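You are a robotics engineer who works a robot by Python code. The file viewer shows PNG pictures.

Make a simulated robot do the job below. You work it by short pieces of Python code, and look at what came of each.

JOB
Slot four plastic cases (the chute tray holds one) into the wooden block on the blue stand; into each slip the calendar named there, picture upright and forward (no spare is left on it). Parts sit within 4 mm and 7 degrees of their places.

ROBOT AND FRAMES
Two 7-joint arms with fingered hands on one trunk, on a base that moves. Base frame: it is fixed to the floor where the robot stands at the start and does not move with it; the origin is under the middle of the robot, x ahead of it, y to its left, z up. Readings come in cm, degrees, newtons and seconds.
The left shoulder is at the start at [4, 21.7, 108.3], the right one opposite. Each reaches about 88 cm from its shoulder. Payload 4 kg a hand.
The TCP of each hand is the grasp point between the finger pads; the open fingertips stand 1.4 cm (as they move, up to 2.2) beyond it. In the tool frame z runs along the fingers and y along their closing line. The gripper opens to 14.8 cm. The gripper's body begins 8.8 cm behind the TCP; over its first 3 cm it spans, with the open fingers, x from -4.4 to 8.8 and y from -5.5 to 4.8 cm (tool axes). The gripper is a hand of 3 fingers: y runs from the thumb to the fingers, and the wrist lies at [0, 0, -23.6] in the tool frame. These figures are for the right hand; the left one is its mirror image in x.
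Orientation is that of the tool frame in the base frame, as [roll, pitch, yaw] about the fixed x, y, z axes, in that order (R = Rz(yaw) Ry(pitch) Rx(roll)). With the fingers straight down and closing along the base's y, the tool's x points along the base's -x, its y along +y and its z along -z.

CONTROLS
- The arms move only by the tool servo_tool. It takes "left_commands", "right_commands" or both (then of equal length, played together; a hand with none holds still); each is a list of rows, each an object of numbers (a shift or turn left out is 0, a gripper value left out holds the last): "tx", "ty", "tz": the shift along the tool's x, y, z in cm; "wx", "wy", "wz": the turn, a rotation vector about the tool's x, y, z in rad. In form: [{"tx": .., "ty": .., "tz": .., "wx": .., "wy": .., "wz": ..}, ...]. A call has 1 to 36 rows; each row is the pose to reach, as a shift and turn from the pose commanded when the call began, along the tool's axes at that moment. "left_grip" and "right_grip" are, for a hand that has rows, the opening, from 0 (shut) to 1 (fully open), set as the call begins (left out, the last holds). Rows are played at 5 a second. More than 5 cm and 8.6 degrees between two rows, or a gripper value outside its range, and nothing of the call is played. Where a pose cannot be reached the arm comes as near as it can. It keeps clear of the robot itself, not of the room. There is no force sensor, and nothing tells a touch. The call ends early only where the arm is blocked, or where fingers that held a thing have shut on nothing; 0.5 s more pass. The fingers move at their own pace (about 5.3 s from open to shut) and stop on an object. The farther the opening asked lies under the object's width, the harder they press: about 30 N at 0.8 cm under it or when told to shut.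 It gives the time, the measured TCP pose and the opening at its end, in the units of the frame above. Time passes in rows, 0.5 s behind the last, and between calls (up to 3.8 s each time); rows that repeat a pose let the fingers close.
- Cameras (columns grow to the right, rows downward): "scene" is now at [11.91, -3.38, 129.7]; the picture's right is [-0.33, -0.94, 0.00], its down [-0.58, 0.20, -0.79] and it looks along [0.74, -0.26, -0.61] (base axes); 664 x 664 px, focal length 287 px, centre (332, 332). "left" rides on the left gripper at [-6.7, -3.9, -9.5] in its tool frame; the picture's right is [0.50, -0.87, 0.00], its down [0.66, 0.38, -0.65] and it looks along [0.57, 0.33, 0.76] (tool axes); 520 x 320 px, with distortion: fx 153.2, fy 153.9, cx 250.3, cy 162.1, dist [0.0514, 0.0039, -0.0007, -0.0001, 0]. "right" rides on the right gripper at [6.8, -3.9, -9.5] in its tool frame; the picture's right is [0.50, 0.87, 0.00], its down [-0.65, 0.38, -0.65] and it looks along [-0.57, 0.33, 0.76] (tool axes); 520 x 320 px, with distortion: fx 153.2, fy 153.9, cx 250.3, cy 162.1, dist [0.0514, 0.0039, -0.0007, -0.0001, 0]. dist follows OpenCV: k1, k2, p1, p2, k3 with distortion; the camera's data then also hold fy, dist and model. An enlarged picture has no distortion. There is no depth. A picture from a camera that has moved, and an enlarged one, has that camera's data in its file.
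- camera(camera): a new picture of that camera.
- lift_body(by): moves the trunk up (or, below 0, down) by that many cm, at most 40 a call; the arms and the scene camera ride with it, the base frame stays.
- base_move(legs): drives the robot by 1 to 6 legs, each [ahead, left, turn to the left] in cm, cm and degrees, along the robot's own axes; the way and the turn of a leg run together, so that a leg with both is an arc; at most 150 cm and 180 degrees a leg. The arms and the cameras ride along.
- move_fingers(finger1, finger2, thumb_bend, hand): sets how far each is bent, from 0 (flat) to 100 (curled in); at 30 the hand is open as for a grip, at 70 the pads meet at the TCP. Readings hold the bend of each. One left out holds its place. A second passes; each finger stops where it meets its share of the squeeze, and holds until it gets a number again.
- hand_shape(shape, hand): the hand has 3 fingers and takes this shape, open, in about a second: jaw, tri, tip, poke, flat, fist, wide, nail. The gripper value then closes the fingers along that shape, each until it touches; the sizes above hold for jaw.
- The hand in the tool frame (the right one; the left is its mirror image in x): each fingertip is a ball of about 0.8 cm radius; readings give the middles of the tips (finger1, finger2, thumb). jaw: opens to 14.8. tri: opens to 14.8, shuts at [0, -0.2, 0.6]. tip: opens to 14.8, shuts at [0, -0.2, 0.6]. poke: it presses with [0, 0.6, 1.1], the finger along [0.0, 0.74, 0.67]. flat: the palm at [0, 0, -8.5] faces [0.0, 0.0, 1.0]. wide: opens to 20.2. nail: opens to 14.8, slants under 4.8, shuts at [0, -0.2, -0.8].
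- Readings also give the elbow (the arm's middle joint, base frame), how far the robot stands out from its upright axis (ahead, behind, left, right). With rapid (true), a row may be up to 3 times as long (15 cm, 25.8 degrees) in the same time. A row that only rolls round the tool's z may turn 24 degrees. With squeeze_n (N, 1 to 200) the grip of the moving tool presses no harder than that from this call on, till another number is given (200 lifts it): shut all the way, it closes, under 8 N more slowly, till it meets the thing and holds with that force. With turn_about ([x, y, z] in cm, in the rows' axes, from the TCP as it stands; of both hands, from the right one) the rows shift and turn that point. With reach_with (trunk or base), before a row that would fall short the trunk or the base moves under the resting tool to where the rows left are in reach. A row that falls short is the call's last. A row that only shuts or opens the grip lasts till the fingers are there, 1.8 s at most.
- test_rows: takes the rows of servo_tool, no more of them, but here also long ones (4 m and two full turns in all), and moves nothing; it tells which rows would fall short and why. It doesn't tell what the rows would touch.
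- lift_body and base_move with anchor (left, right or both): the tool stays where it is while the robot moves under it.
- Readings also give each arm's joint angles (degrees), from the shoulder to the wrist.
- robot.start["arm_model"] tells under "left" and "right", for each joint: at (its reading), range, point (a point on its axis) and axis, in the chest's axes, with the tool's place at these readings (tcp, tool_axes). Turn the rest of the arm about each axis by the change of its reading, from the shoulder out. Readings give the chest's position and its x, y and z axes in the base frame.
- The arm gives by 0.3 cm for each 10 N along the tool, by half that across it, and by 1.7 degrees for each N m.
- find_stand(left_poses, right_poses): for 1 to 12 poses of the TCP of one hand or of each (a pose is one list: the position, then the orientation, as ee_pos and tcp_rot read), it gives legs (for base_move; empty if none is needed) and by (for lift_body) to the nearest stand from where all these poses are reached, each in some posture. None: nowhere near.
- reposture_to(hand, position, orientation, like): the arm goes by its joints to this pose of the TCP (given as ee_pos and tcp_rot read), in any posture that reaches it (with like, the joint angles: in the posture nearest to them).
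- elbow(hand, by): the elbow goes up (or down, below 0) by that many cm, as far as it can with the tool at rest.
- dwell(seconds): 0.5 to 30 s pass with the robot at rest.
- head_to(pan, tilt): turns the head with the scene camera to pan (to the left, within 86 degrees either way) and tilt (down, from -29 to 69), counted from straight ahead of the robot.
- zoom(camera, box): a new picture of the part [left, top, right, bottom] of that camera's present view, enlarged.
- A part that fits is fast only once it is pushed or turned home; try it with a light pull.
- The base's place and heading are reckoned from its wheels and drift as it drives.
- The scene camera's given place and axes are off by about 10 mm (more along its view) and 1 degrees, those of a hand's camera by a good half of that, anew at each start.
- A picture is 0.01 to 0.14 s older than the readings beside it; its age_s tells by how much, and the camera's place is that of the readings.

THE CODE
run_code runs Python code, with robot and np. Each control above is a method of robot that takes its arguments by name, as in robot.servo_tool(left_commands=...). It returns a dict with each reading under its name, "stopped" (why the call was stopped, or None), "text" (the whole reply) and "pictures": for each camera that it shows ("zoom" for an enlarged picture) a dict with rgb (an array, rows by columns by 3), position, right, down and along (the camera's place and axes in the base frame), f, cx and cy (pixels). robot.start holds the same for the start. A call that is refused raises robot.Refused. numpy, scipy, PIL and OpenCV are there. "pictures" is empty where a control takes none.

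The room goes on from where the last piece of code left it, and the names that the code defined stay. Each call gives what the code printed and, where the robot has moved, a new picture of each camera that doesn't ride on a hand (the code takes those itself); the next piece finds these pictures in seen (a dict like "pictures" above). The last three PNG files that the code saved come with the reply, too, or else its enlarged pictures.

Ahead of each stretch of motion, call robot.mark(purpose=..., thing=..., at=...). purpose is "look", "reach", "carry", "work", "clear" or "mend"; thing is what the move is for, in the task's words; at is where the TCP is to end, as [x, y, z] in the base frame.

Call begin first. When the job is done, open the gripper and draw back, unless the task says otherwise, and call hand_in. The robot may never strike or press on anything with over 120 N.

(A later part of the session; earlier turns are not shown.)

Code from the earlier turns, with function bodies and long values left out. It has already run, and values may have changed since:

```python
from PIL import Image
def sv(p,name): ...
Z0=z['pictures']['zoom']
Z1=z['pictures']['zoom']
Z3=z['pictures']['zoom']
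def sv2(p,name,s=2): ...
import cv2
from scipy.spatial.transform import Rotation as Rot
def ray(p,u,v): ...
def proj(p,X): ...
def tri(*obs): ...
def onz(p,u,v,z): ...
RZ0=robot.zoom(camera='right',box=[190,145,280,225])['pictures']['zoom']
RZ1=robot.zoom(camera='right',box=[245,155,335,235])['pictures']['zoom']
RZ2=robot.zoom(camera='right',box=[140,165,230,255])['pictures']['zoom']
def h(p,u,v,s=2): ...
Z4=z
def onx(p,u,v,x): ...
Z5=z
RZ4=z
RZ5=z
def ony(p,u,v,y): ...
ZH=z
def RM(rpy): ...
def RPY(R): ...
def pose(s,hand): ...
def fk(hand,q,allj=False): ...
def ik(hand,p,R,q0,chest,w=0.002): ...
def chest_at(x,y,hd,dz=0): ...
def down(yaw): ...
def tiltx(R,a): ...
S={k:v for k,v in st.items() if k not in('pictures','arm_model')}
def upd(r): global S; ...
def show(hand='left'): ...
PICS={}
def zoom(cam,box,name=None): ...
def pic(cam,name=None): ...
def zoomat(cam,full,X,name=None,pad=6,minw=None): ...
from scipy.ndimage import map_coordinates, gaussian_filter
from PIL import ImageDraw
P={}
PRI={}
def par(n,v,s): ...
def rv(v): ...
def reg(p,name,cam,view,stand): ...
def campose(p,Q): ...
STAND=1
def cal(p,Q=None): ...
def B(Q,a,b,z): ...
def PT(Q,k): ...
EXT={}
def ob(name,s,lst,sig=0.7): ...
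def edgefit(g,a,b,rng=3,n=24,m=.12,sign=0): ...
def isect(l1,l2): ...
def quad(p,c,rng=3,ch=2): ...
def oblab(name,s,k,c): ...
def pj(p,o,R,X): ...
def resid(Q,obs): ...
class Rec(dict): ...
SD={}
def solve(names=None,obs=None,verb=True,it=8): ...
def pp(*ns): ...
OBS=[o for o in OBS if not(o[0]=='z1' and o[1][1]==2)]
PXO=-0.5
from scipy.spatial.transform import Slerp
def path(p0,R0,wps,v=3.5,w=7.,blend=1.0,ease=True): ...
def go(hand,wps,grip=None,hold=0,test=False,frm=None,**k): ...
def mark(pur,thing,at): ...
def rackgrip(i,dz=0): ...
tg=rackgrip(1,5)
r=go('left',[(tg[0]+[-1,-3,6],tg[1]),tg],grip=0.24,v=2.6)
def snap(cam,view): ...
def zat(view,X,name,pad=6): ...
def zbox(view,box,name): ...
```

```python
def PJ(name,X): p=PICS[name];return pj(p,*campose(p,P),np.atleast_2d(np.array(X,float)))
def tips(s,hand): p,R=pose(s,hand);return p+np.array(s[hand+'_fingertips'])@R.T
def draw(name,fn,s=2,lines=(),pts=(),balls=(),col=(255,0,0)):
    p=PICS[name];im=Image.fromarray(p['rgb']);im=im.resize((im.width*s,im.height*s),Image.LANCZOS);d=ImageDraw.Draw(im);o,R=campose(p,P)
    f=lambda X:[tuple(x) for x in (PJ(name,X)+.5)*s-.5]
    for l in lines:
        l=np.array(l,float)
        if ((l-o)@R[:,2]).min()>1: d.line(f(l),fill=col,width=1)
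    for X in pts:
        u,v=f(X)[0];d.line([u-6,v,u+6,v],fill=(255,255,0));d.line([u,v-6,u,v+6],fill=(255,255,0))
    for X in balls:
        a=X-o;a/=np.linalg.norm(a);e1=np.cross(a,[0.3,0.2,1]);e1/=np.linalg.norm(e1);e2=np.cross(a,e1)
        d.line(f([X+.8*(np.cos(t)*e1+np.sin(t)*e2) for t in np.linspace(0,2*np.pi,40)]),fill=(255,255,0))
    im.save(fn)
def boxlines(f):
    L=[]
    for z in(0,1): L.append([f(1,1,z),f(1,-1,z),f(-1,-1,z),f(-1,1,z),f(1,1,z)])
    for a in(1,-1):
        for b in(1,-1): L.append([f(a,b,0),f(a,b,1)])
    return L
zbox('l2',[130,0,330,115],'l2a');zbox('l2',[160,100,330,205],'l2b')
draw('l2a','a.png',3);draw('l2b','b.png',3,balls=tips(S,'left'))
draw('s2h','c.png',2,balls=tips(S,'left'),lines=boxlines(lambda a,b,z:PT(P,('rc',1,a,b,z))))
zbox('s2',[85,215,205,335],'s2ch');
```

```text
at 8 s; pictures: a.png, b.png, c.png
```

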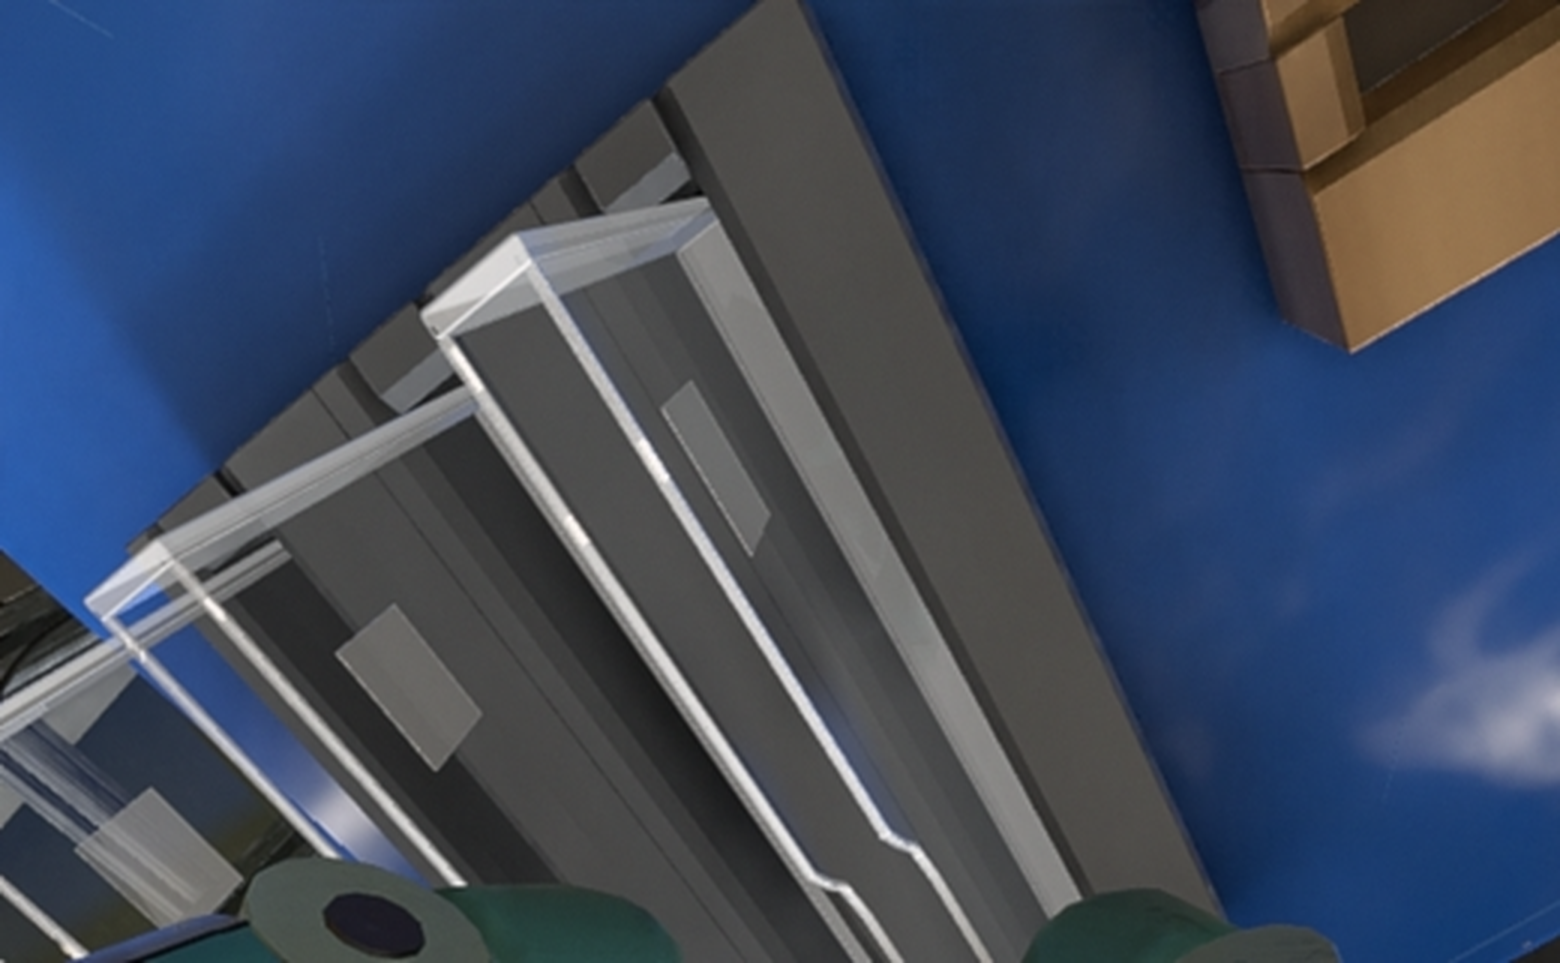

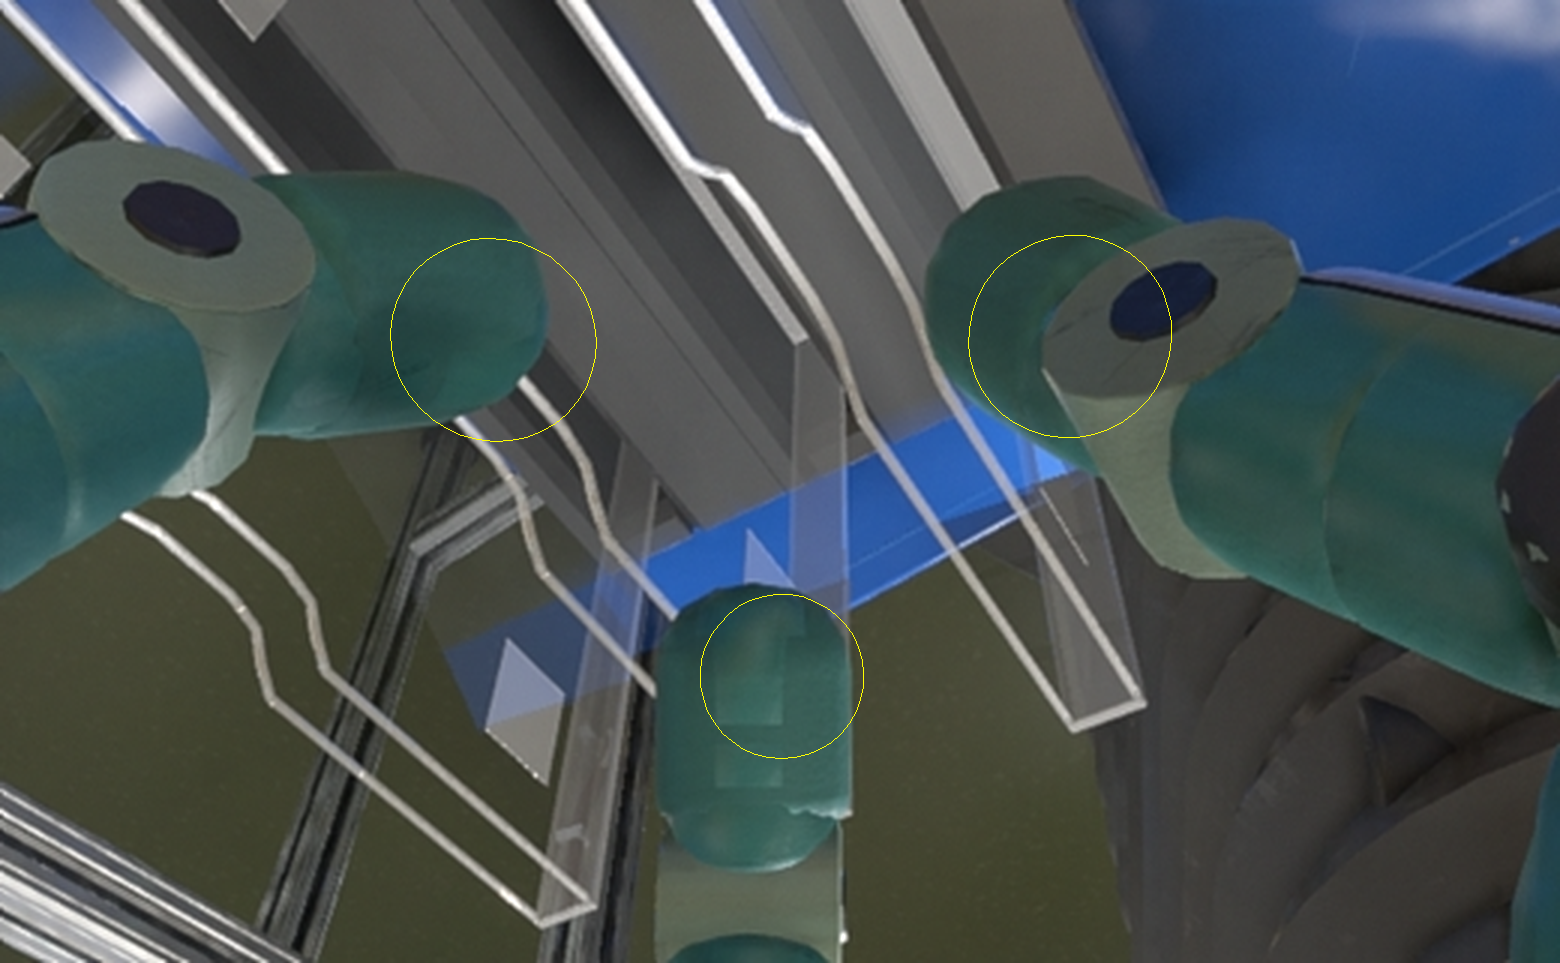

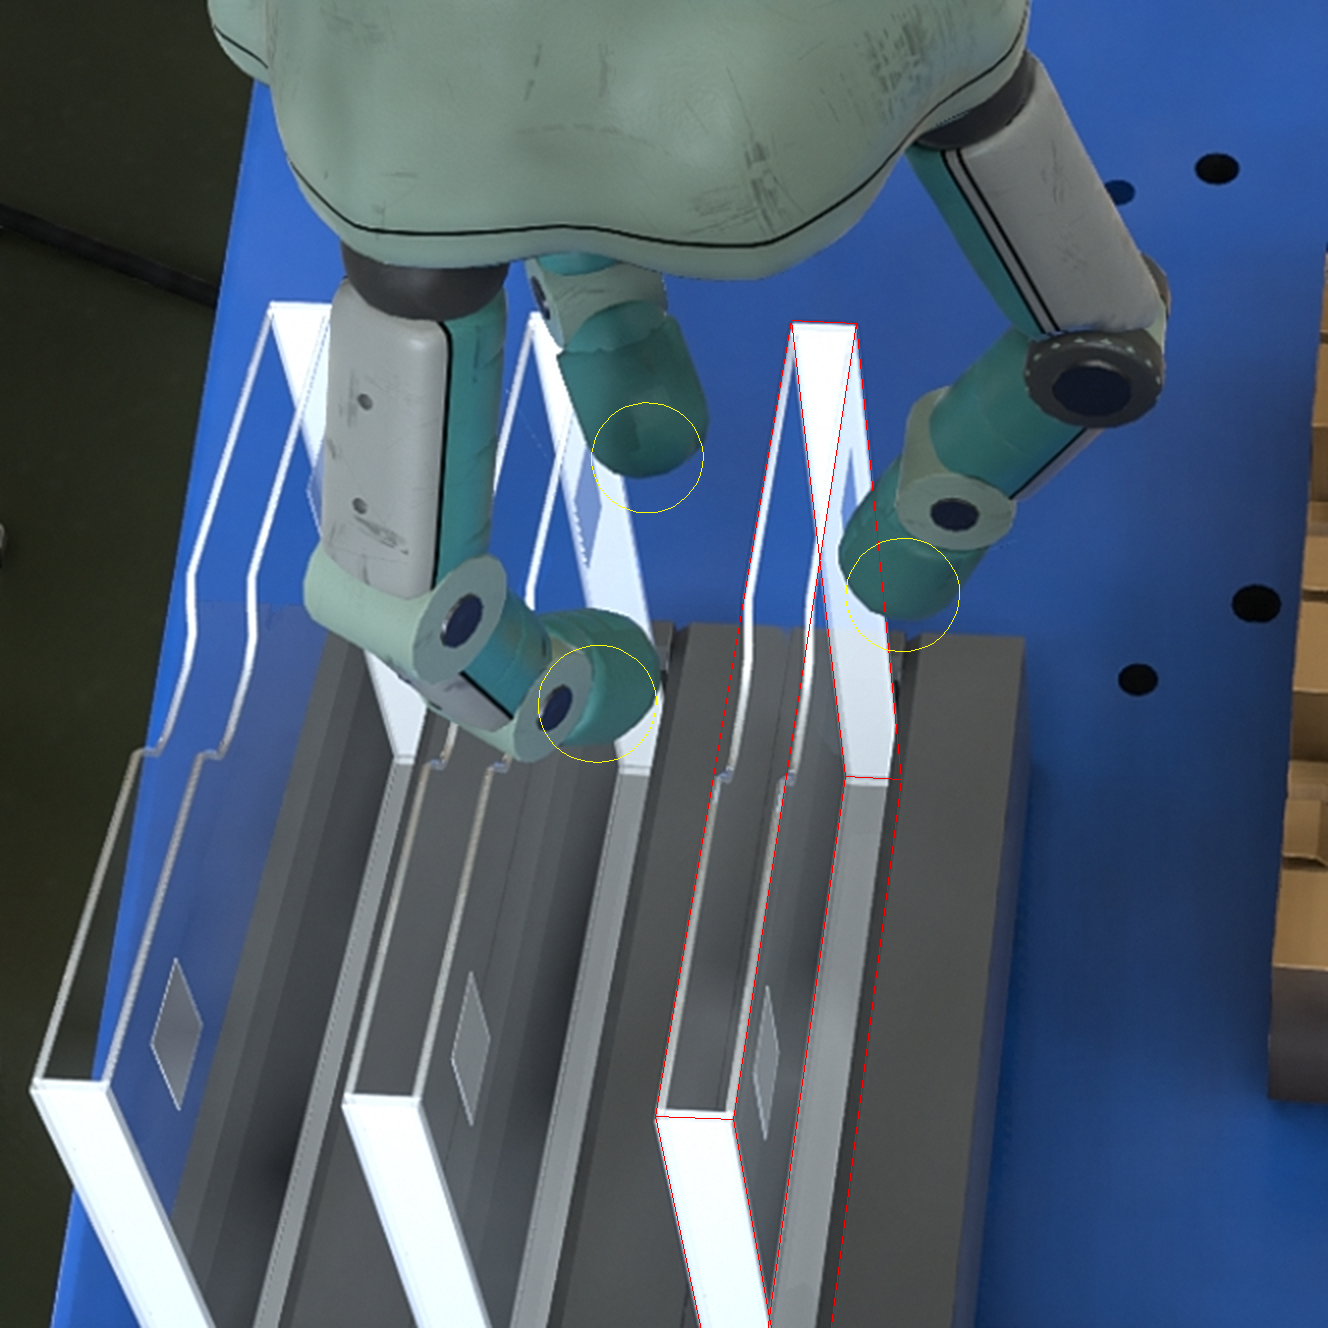

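```python
def ER(hand,i):
    e=np.array([[.866,.5,0],[-.866,.5,0],[0,-1,0]])[i].copy()
    if hand=='left': e[0]*=-1
    return e
def fing(Q,k):
    _,view,hand,i,pn,side=k;s=PICS[view]['S'];p,R=pose(s,hand);t=np.array(s[hand+'_fingertips'][i],float)
    if pn: e=ER(hand,i);dr,dz,hw=Q[pn];t=t+dr*e+[0,0,dz]+side*hw*np.cross([0,0,1],e)
    return p+R@t
EXT['f']=fing
par('dip2',[1,-1.7,1.05],[.7,.7,.2]);par('kn2',[3,-4.7,1.1],[1,1,.2])
# e_t = z x e_r : thumb -> +x ; left f1 (-.87,.5) -> (-.5,-.87) ; left f2 -> (-.5,.87)
F=lambda i,pn,s,v='s2':('f',v,'left',i,pn,s)
ob('s2h',2,[(F(2,'dip2',1),954,513),(F(1,'dip2',-1),554,708),(F(1,'kn2',-1),461,620),(F(0,'dip2',-1),541,293)],2)
ob('l2b',3,[(F(0,'dip2',1),182,219),(F(2,'dip2',-1),1164,300)],2.5);ob('l2',2,[(F(0,'kn2',1),230,295)],2)
ob('s2h',2,[(F(2,None,0),897,560),(F(1,None,0),603,680),(F(0,None,0),648,418)],4)
ob('l2b',3,[(F(0,None,0),435,292),(F(1,None,0),752,672),(F(2,None,0),1040,290)],5)
ob('s2h',2,[(('rc',1,1,1,0),792,323),(('rc',1,1,-1,0),857,325),(('rc',1,-1,1,0),655,1120),(('rc',1,-1,-1,0),734,1121),(('rc',2,-1,1,0),343,1104),(('rc',3,-1,1,0),31,1089),(('rc',3,1,1,0),270,302),(('rack',1,0,1),1026,636),(('step',0,1),1272,963),(('bot',0,1),1269,1097)])
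ob('l2a',3,[(('rc',1,1,1,0),420,314),(('rc',1,1,-1,0),517,233),(('rc',2,1,1,0),83,602),(('rc',2,1,-1,0),158,538),(('step',0,1),1351,354),(('bot',0,1),1284,320)])
ob('l2b',3,[(('rc',1,-1,1,0),1072,733),(('rc',1,-1,-1,0),1148,706),(('rc',3,-1,1,0),539,927),(('rc',3,-1,-1,0),599,906)])
solve();pp('cam_scene','cam_left','cam_right','zt','blk','bd','cs','rz','rc1','rc2','rc3','dip2','kn2','v_l2','v_s2')
def onplane(name,u,v,s,p0,n):
    o,d=ray(cal(PICS[name]),(u+.5)/s,(v+.5)/s);return o+d*((p0-o)@n)/(d@n)
x,y,yaw,_=P['rc1'];Rr=rv([0,0,yaw]);c=np.array([x,y,P['rz'][0]])
print('notch',[Rr.T@(onplane('l1rack',u,v,3,c-Rr[:,1]*.47,Rr[:,1])-c) for u,v in [(697,576),(738,561),(790,575),(835,602),(852,641)]])
print('tab',[Rr.T@(onplane('l1rack',u,v,3,c-Rr[:,1]*.47,Rr[:,1])-c) for u,v in [(1010,588),(1063,608),(1042,668),(987,646)]])
print('tab',[Rr.T@(onplane('l2a',u,v,3,c-Rr[:,1]*.47,Rr[:,1])-c) for u,v in [(692,381),(662,411),(752,556),(770,513)]])
print('walls',[Rr.T@(onplane('l2a',u,v,3,c,Rr[:,2])-c) for u,v in [(420,314),(517,233),(450,333),(522,270),(580,550),(592,540),(660,485),(672,477)]])
draw('s2ch','a.png',2)
```

```text
rms 1.37 n 171
  out ('s2h', ('f', 's2', 'left', 1, 'dip2', -1)) [ 0.48 -8.18]
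  out ('l2b', ('f', 's2', 'left', 0, 'dip2', 1)) [2.39 6.42]
  out ('l2b', ('f', 's2', 'left', 2, 'dip2', -1)) [ 3.45 -4.49]
  out ('s2h', ('f', 's2', 'left', 2, 'dip2', 1)) [4.71 3.13]
cam_scene [ 0.51  0.02  1.25 -0.37 -0.23 -0.56] +- [0.1  0.09 0.12 0.08 0.12 0.1 ]
cam_left [ 0.91  0.16  1.1  -0.13 -0.15 -0.14] +- [0.06 0.07 0.08 0.09 0.11 0.12]
cam_right [ 0.16 -0.08 -0.95  0.39  0.55 -0.26] +- [0.15 0.16 0.15 0.12 0.12 0.11]
zt [72.12] +- [0.09]
blk [ 67.88 -30.23  -9.98] +- [0.05 0.04 0.12]
bd [16.34  4.18  4.31  2.01  0.15  1.77  8.5 ] +- [0.03 0.01 0.02 0.01 0.01 0.01 0.02]
cs [14.31  1.04 12.46] +- [0.03 0.01 0.08]
rz [85.21] +- [0.08]
rc1 [ 69.1  -14.57  -7.97   0.02] +- [0.04 0.03 0.13 0.28]
rc2 [ 69.69 -10.43  -7.91   0.03] +- [0.04 0.04 0.14 0.29]
rc3 [70.27 -6.28 -7.9   0.09] +- [0.04 0.04 0.14 0.29]
dip2 [ 1.27 -1.92  0.82] +- [0.04 0.1  0.05]
kn2 [ 2.7 -4.8  1. ] +- [0.05 0.11 0.07]
v_l2 [ 0.01 -0.    0.01  0.04  0.05 -0.06] +- [0.04 0.04 0.04 0.06 0.06 0.06]
v_s2 [ 0.01 -0.01  0.01 -0.01 -0.02  0.03] +- [0.04 0.04 0.03 0.05 0.05 0.05]
notch [array([ 1.6 , -0.47, -0.07]), array([ 1.08, -0.47, -0.8 ]), array([ 0.05, -0.47, -0.98]), array([-1.01, -0.47, -0.79]), array([-1.69, -0.47, -0.03])]
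tab [array([-4.29, -0.47, -3.03]), array([-5.61, -0.47, -3.12]), array([-5.67, -0.47, -1.3 ]), array([-4.33, -0.47, -1.27])]
tab [array([ 5.67, -0.47, -3.18]), array([ 5.66, -0.47, -1.29]), array([ 4.25, -0.47, -1.36]), array([ 4.27, -0.47, -3.21])]
walls [array([7.16, 0.5 , 0.  ]), array([ 7.15, -0.52,  0.  ]), array([6.95, 0.38, 0.  ]), array([ 6.97, -0.4 ,  0.  ]), array([5.22, 0.51, 0.  ]), array([5.23, 0.37, 0.  ]), array([ 5.27, -0.41,  0.  ]), array([ 5.26, -0.54,  0.  ])]
at 8 s; pictures: a.png
```

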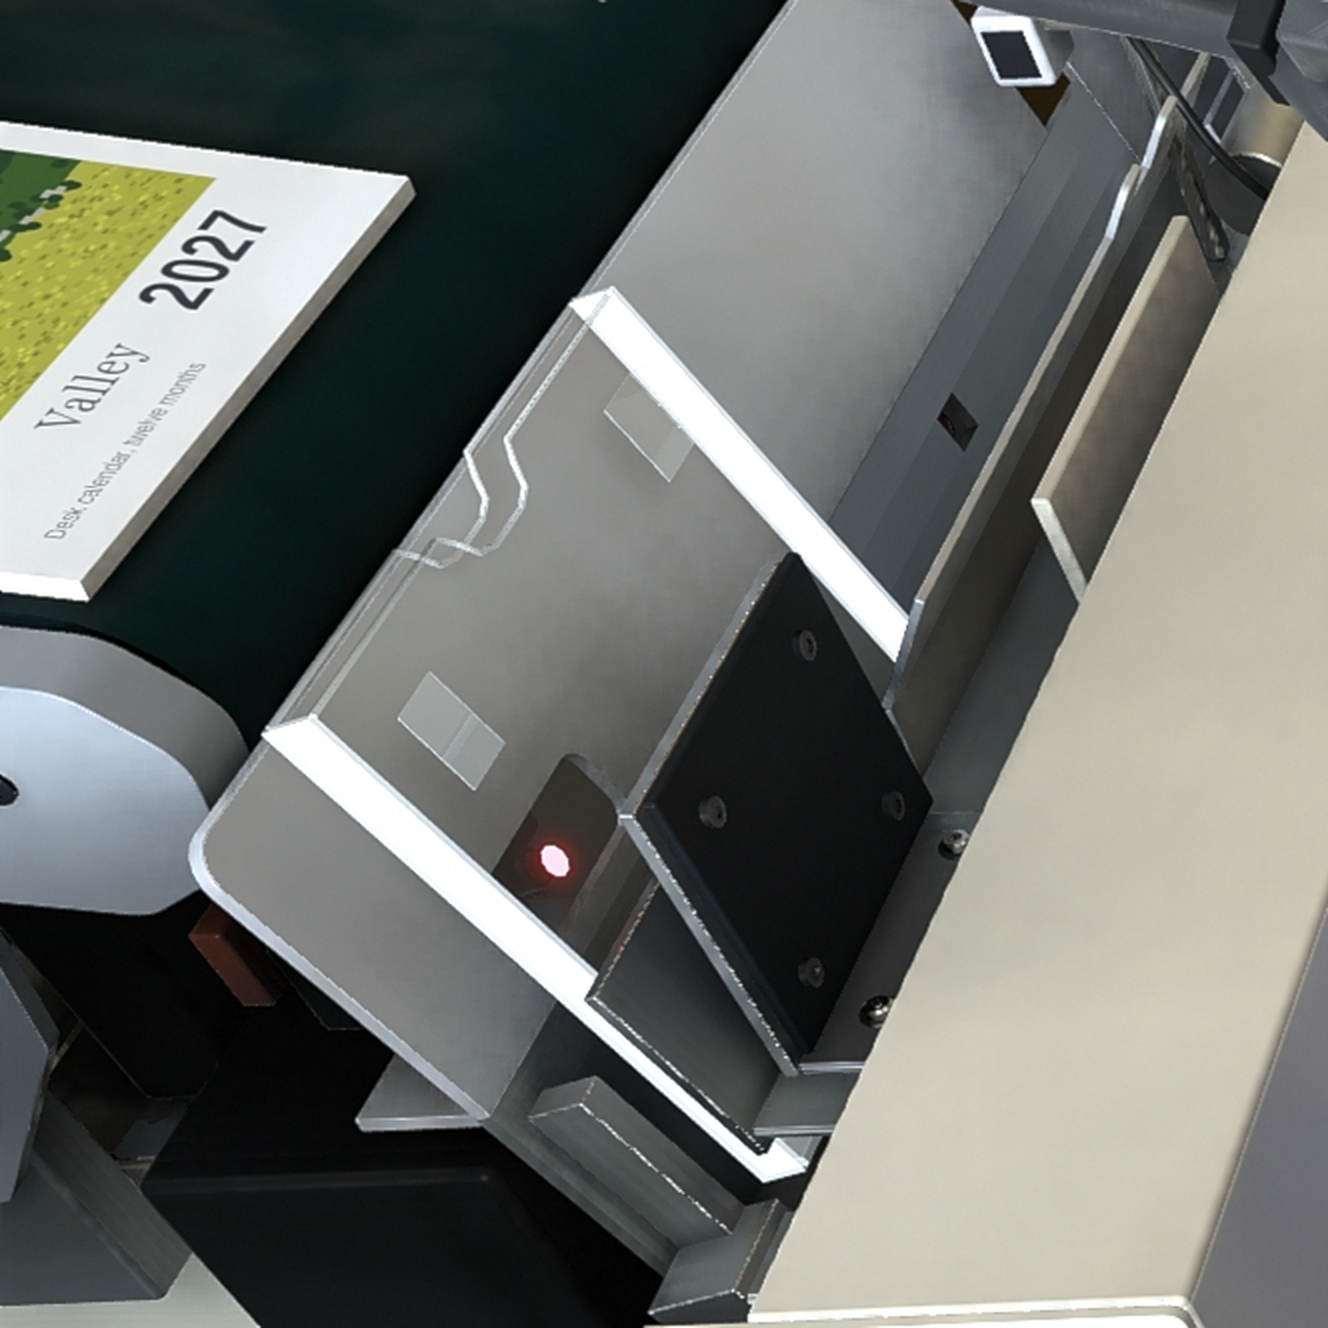

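```python
OBS=[o for o in OBS if not(o[1][0]=='f' and o[1][4])]
solve();pp('cam_scene','cam_left','zt','blk','bd','cs','rz','rc1')
def rackgrip(i,dz=0,off=.4):
    x,y,yaw,_=P['rc%d'%i];R=down(yaw);return np.array([x,y,P['rz'][0]-1.45+dz])+R[:,1]*off,R
go('left',[rackgrip(1,3.4),rackgrip(1)],v=1.5)
ZR=dict(tx=0,ty=0,tz=0)
def grip(hand,g,sq=None,n=1):
    kw={hand+'_commands':[ZR]*n,hand+'_grip':float(g)}
    if sq: kw['squeeze_n']=sq
    r=upd(robot.servo_tool(**kw));print('t',S['t'],'w',S[hand+'_grip_width'],S[hand+'_bend'],S[hand+'_fingertips'],S[hand+'_ee_pos'],S[hand+'_tcp_rot']);return r
r=grip('left',0,15);print(r['text'][:300])
sv2(snap('left','l3'),'a.png');snap('scene','s3')
sv2(zat('s3',[tg[0]+[0,7,8],tg[0]+[-7,-7,-6]],'s3h'),'b.png')
```

```text
rms 0.9 n 164
cam_scene [ 0.41  0.05  1.29 -0.36 -0.26 -0.61] +- [0.11 0.1  0.12 0.08 0.12 0.1 ]
cam_left [ 0.76  0.15  1.16 -0.12 -0.09 -0.18] +- [0.07 0.08 0.09 0.09 0.11 0.12]
zt [72.04] +- [0.1]
blk [ 67.95 -30.11  -9.91] +- [0.07 0.06 0.12]
bd [16.36  4.19  4.31  2.01  0.15  1.78  8.5 ] +- [0.03 0.01 0.02 0.01 0.01 0.01 0.02]
cs [14.33  1.04 12.46] +- [0.03 0.01 0.08]
rz [85.14] +- [0.08]
rc1 [ 69.16 -14.44  -7.91   0.01] +- [0.06 0.05 0.14 0.28]
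6 rows; at [ 69.47 -14.01  83.8 ] [179.9, -0.1, 171.9] err [0.26 0.04 0.11] [ 0.11  0.09 -0.19] w 3.58
t 12.2 w 1.32 [71.0, 71.0, 66.0] [[-0.4, 0.62, 0.43], [0.8, 0.61, 0.2], [-0.07, -1.49, 0.63]] [69.48, -14.02, 83.78] [-180.0, -0.1, 171.9]
t: 12.2
left_ee_pos: [69.48, -14.02, 83.78]
left_tcp_rot: [-180.0, -0.1, 171.9]
left_grip_width: 1.32
left_shape: jaw
left_bend: [71.0, 71.0, 66.0]
left_fingertips: [[-0.4, 0.62, 0.43], [0.8, 0.61, 0.2], [-0.07, -1.49, 0.63]]
left_joint angles: [102.7, 52.0, -108.0, 130.9, -117.7, 94.3, -19.4]
left_
at 12 s; pictures: scene, a.png, b.png
```

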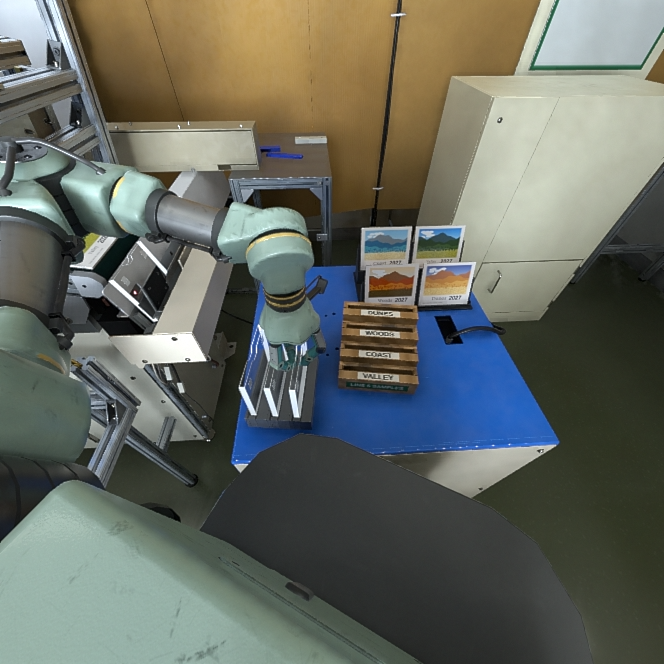

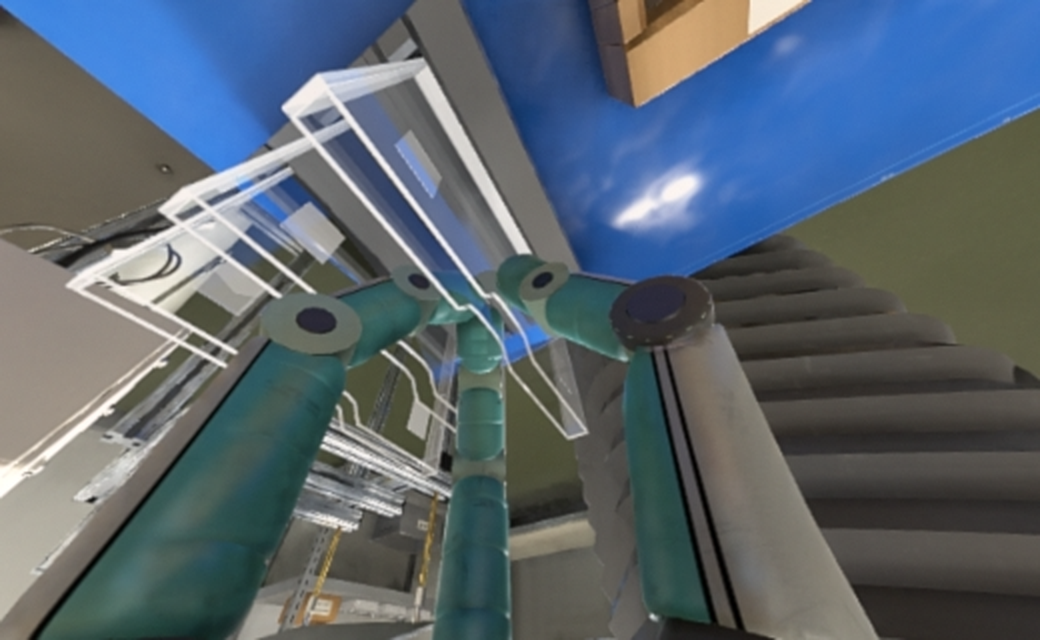

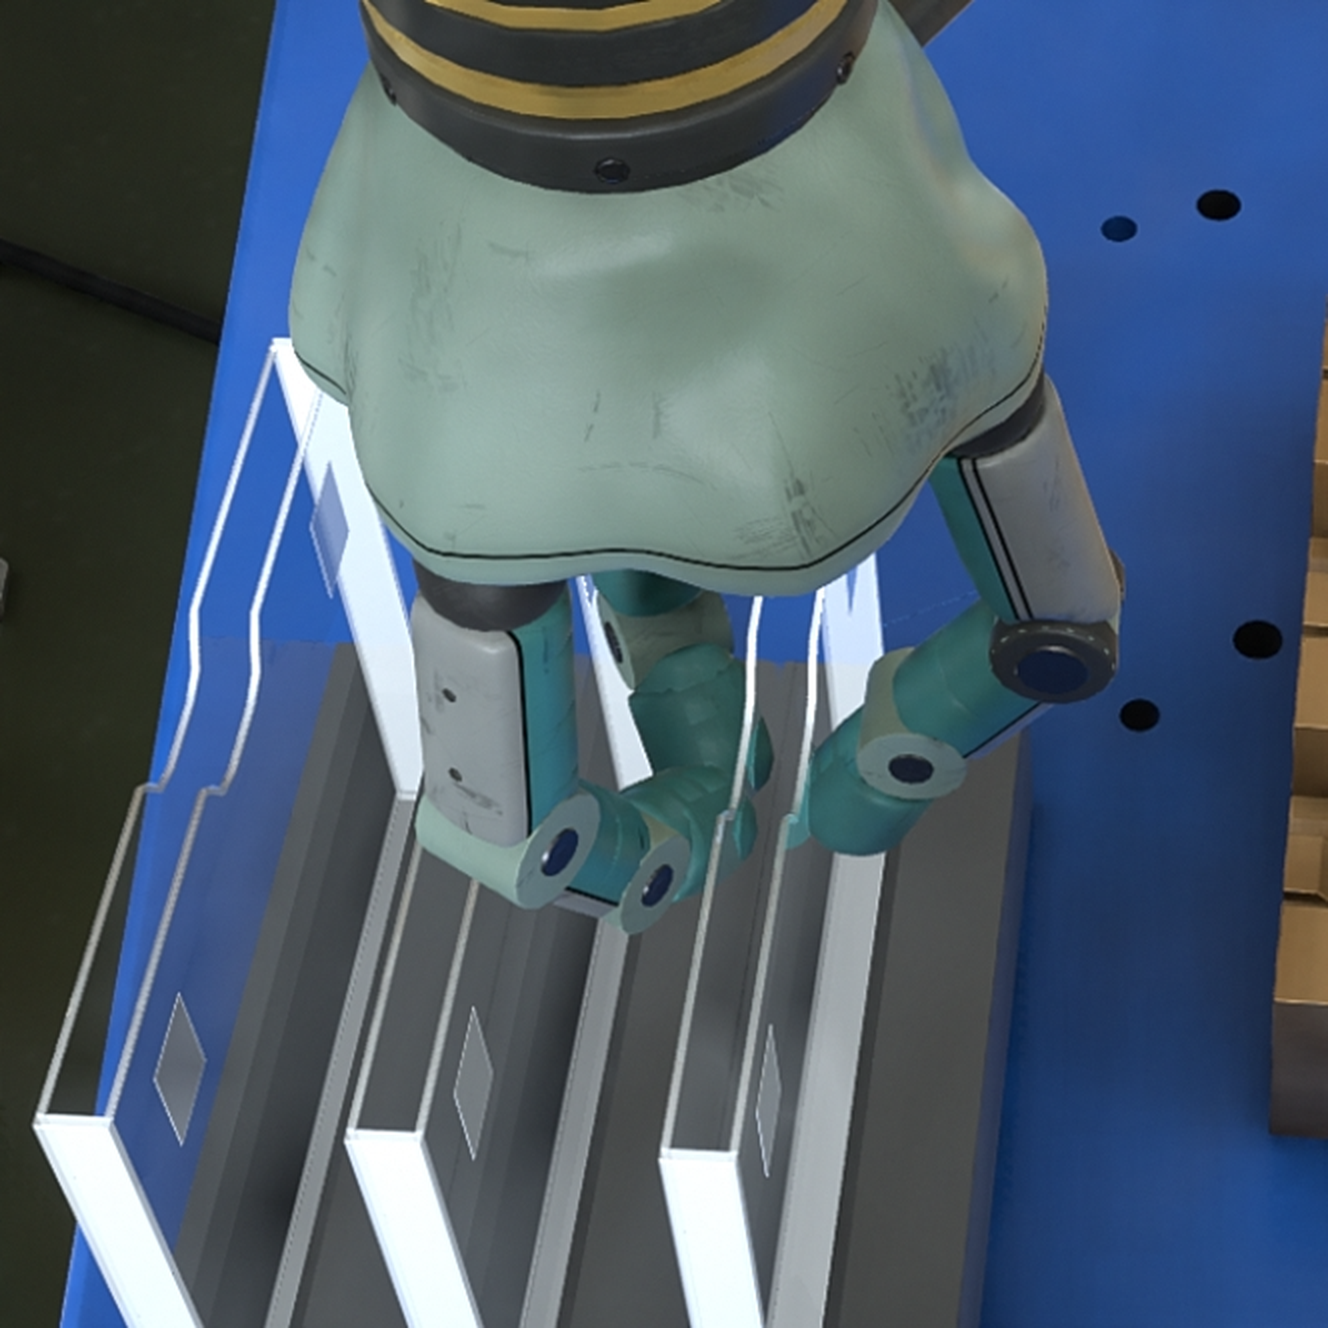

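```python
def toB(X): return rv([0,0,P['blk'][2]]).T@(X-B(P,0,0,0))
Rb=rv([0,0,P['blk'][2]]);W=P['bd'][0]
print([toB(onplane('l2a',u,v,3,B(P,0,W/2,0),Rb[:,1])) for u,v in [(1351,354),(1311,196),(1303,171),(1272,58)]])
print([toB(onplane('l2a',u,v,3,B(P,0,0,4.31),Rb[:,2])) for u,v in [(1311,196),(1303,171),(1273,57),(1350,137),(1319,30)]])
print([toB(onplane('l1blk',u,v,3,B(P,0,-W/2,0),Rb[:,1])) for u,v in [(801,206),(692,118),(688,100),(672,99),(601,42),(615,41),(585,27),(560,6)]])
print([toB(onplane('l1blk',u,v,3,B(P,0,0,8.33),Rb[:,2])) for u,v in [(801,206),(692,118),(672,99),(601,42),(665,135),(592,80),(585,27),(560,6)]])
print([toB(onplane('s1blk',u,v,2,B(P,3.45,0,0),Rb[:,0])) for u,v in [(230,886),(214,877),(1060,945),(1085,939)]])
```

```text
[array([-0.04,  8.18,  4.28]), array([1.88, 8.18, 4.29]), array([2.16, 8.18, 4.19]), array([3.38, 8.18, 4.07])]
[array([1.89, 8.18, 4.31]), array([2.18, 8.2 , 4.31]), array([3.39, 8.21, 4.31]), array([2.21, 7.58, 4.31]), array([3.36, 7.64, 4.31])]
[array([ 8.38, -8.18,  8.31]), array([10.25, -8.18,  8.35]), array([10.6 , -8.18,  7.76]), array([10.64, -8.18,  8.25]), array([11.77, -8.18,  8.29]), array([11.79, -8.18,  7.8 ]), array([12.06, -8.18,  8.21]), array([12.46, -8.18,  8.19])]
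[array([ 8.37, -8.18,  8.33]), array([10.26, -8.17,  8.33]), array([10.61, -8.21,  8.33]), array([11.75, -8.19,  8.33]), array([10.54, -7.63,  8.33]), array([11.72, -7.58,  8.33]), array([12.01, -8.22,  8.33]), array([12.4 , -8.23,  8.33])]
[array([3.45, 7.3 , 3.92]), array([3.45, 7.59, 4.16]), array([ 3.45, -7.3 ,  3.96]), array([ 3.45, -7.68,  4.2 ])]
at 12 s; pictures: none, as the robot has not moved
```

```python
CMD={'left':(np.array([69.45,-14.04,83.72]),down(-8.0)),'right':pose(S,'right')}
def go(hand,wps,grip=None,hold=0,test=False,**k):
    kw={a:k.pop(a) for a in list(k) if a in('squeeze_n','reach_with')}
    rows=path(*CMD[hand],wps,**k);rows+=[rows[-1]]*hold
    if test: print(len(rows),robot.test_rows(**{hand+'_commands':rows})['text']);return rows
    kw[hand+'_commands']=rows
    if grip is not None: kw[hand+'_grip']=float(grip)
    r=upd(robot.servo_tool(**kw));p,R=pose(S,hand)
    CMD[hand]=(np.array(wps[-1][0],float),wps[-1][1])
    if r.get('stopped') or np.linalg.norm(p-wps[-1][0])>1: print(r['text'][:600])
    print(len(rows),'rows; at',p,S[hand+'_tcp_rot'],'err',p-wps[-1][0],np.degrees(Rot.from_matrix(R@wps[-1][1].T).as_rotvec()),'w',S[hand+'_grip_width'],S[hand+'_fingertips'])
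    return r
def slot(k,dz=0): W,p,h0,dh=P['bd'][:4];return B(P,k*p+2.80/4.19*p,0,h0+dh*k+dz)
p0,R0_=CMD['left'];Rs=down(P['blk'][2]-90)
t1=slot(0,2.7+11.1)+Rs[:,1]*.44
mark('carry','first plastic case to the VALLEY slot',t1-[0,0,6])
go('left',[(p0+[0,0,7],R0_),(p0+[0,-2,10],down(-14)),(t1+[0,0,3],Rs),(t1,Rs)],v=2.5,w=7.5)
sv2(snap('left','l4'),'a.png');snap('scene','s4')
sv2(zat('s4',[slot(0,16)+[0,8,0],slot(0,16)+[0,-8,0],slot(0,-4)+[-3,9,0]],'s4h'),'b.png')
```

```text
19 rows; at [ 71.23 -30.68  90.18] [180.0, 0.0, 80.4] err [ 0.09 -0.01  0.03] [0.   0.   0.31] w 1.32 [[-0.35, 0.49, 0.36], [0.74, 0.47, 0.23], [0.06, -1.69, 0.6]]
at 17 s; pictures: scene, a.png, b.png
```

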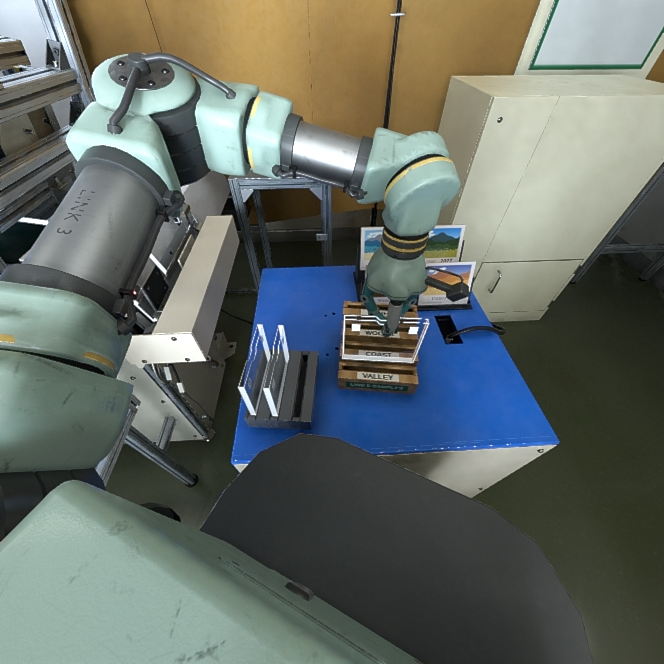

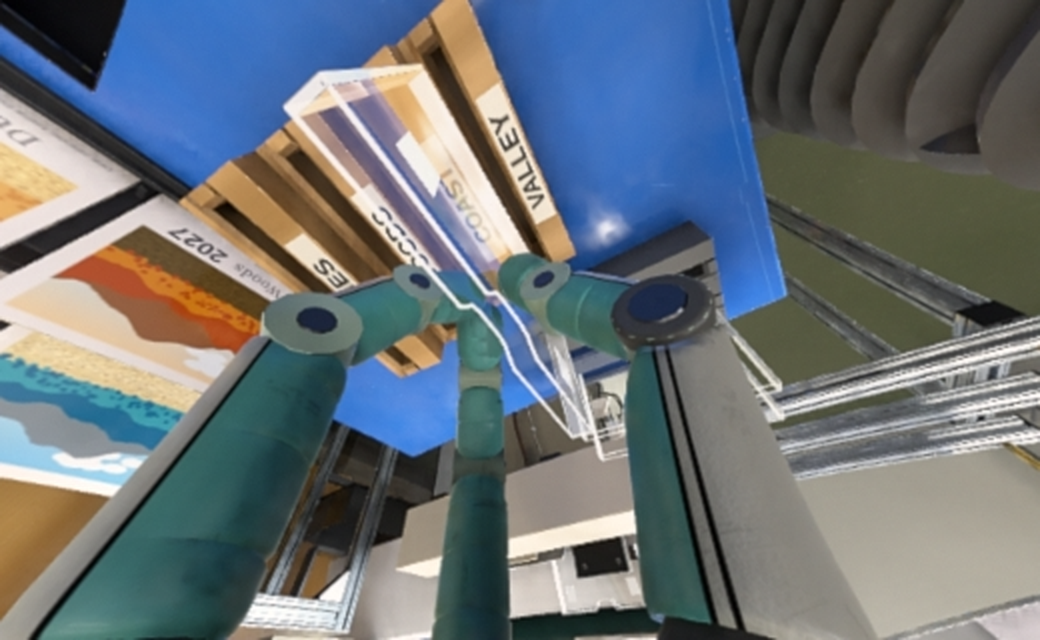

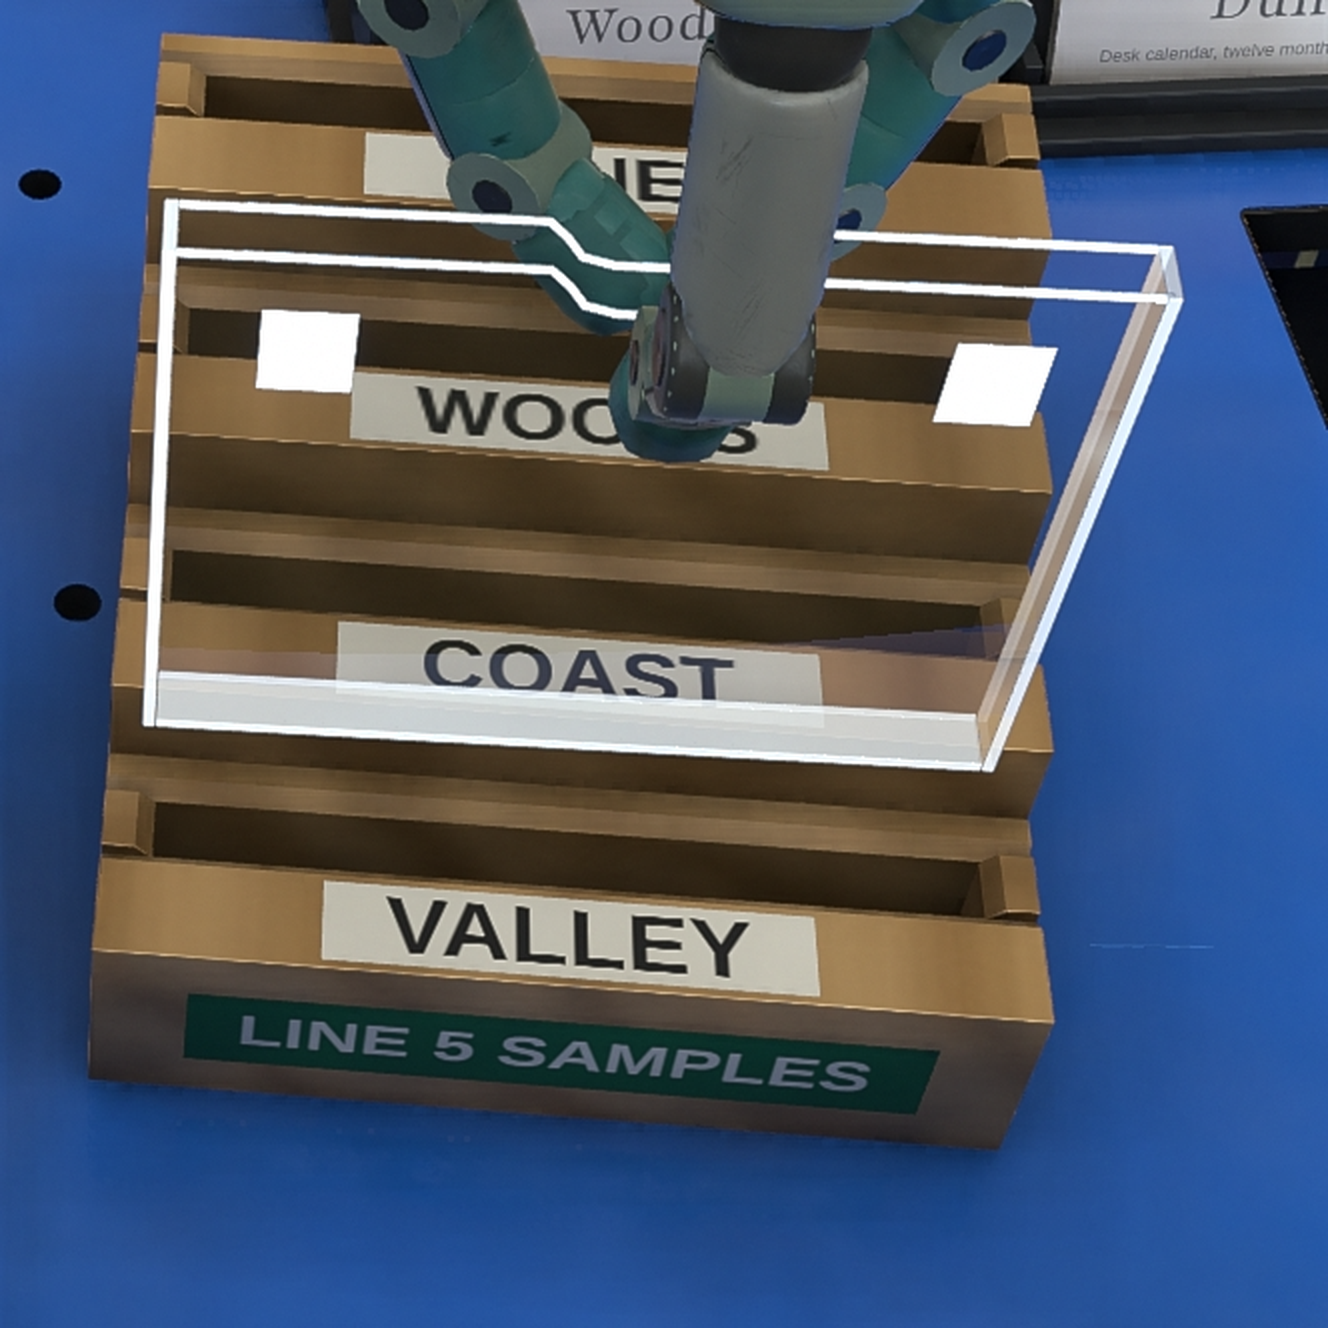

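```python
zbox('l4',[110,0,325,135],'l4a');zbox('l4',[190,130,330,230],'l4b');zbox('l4',[240,255,345,320],'l4ch')
draw('l4a','a.png',3);draw('l4b','b.png',3);draw('l4ch','c.png',3)
```

```text
at 17 s; pictures: a.png, b.png, c.png
```

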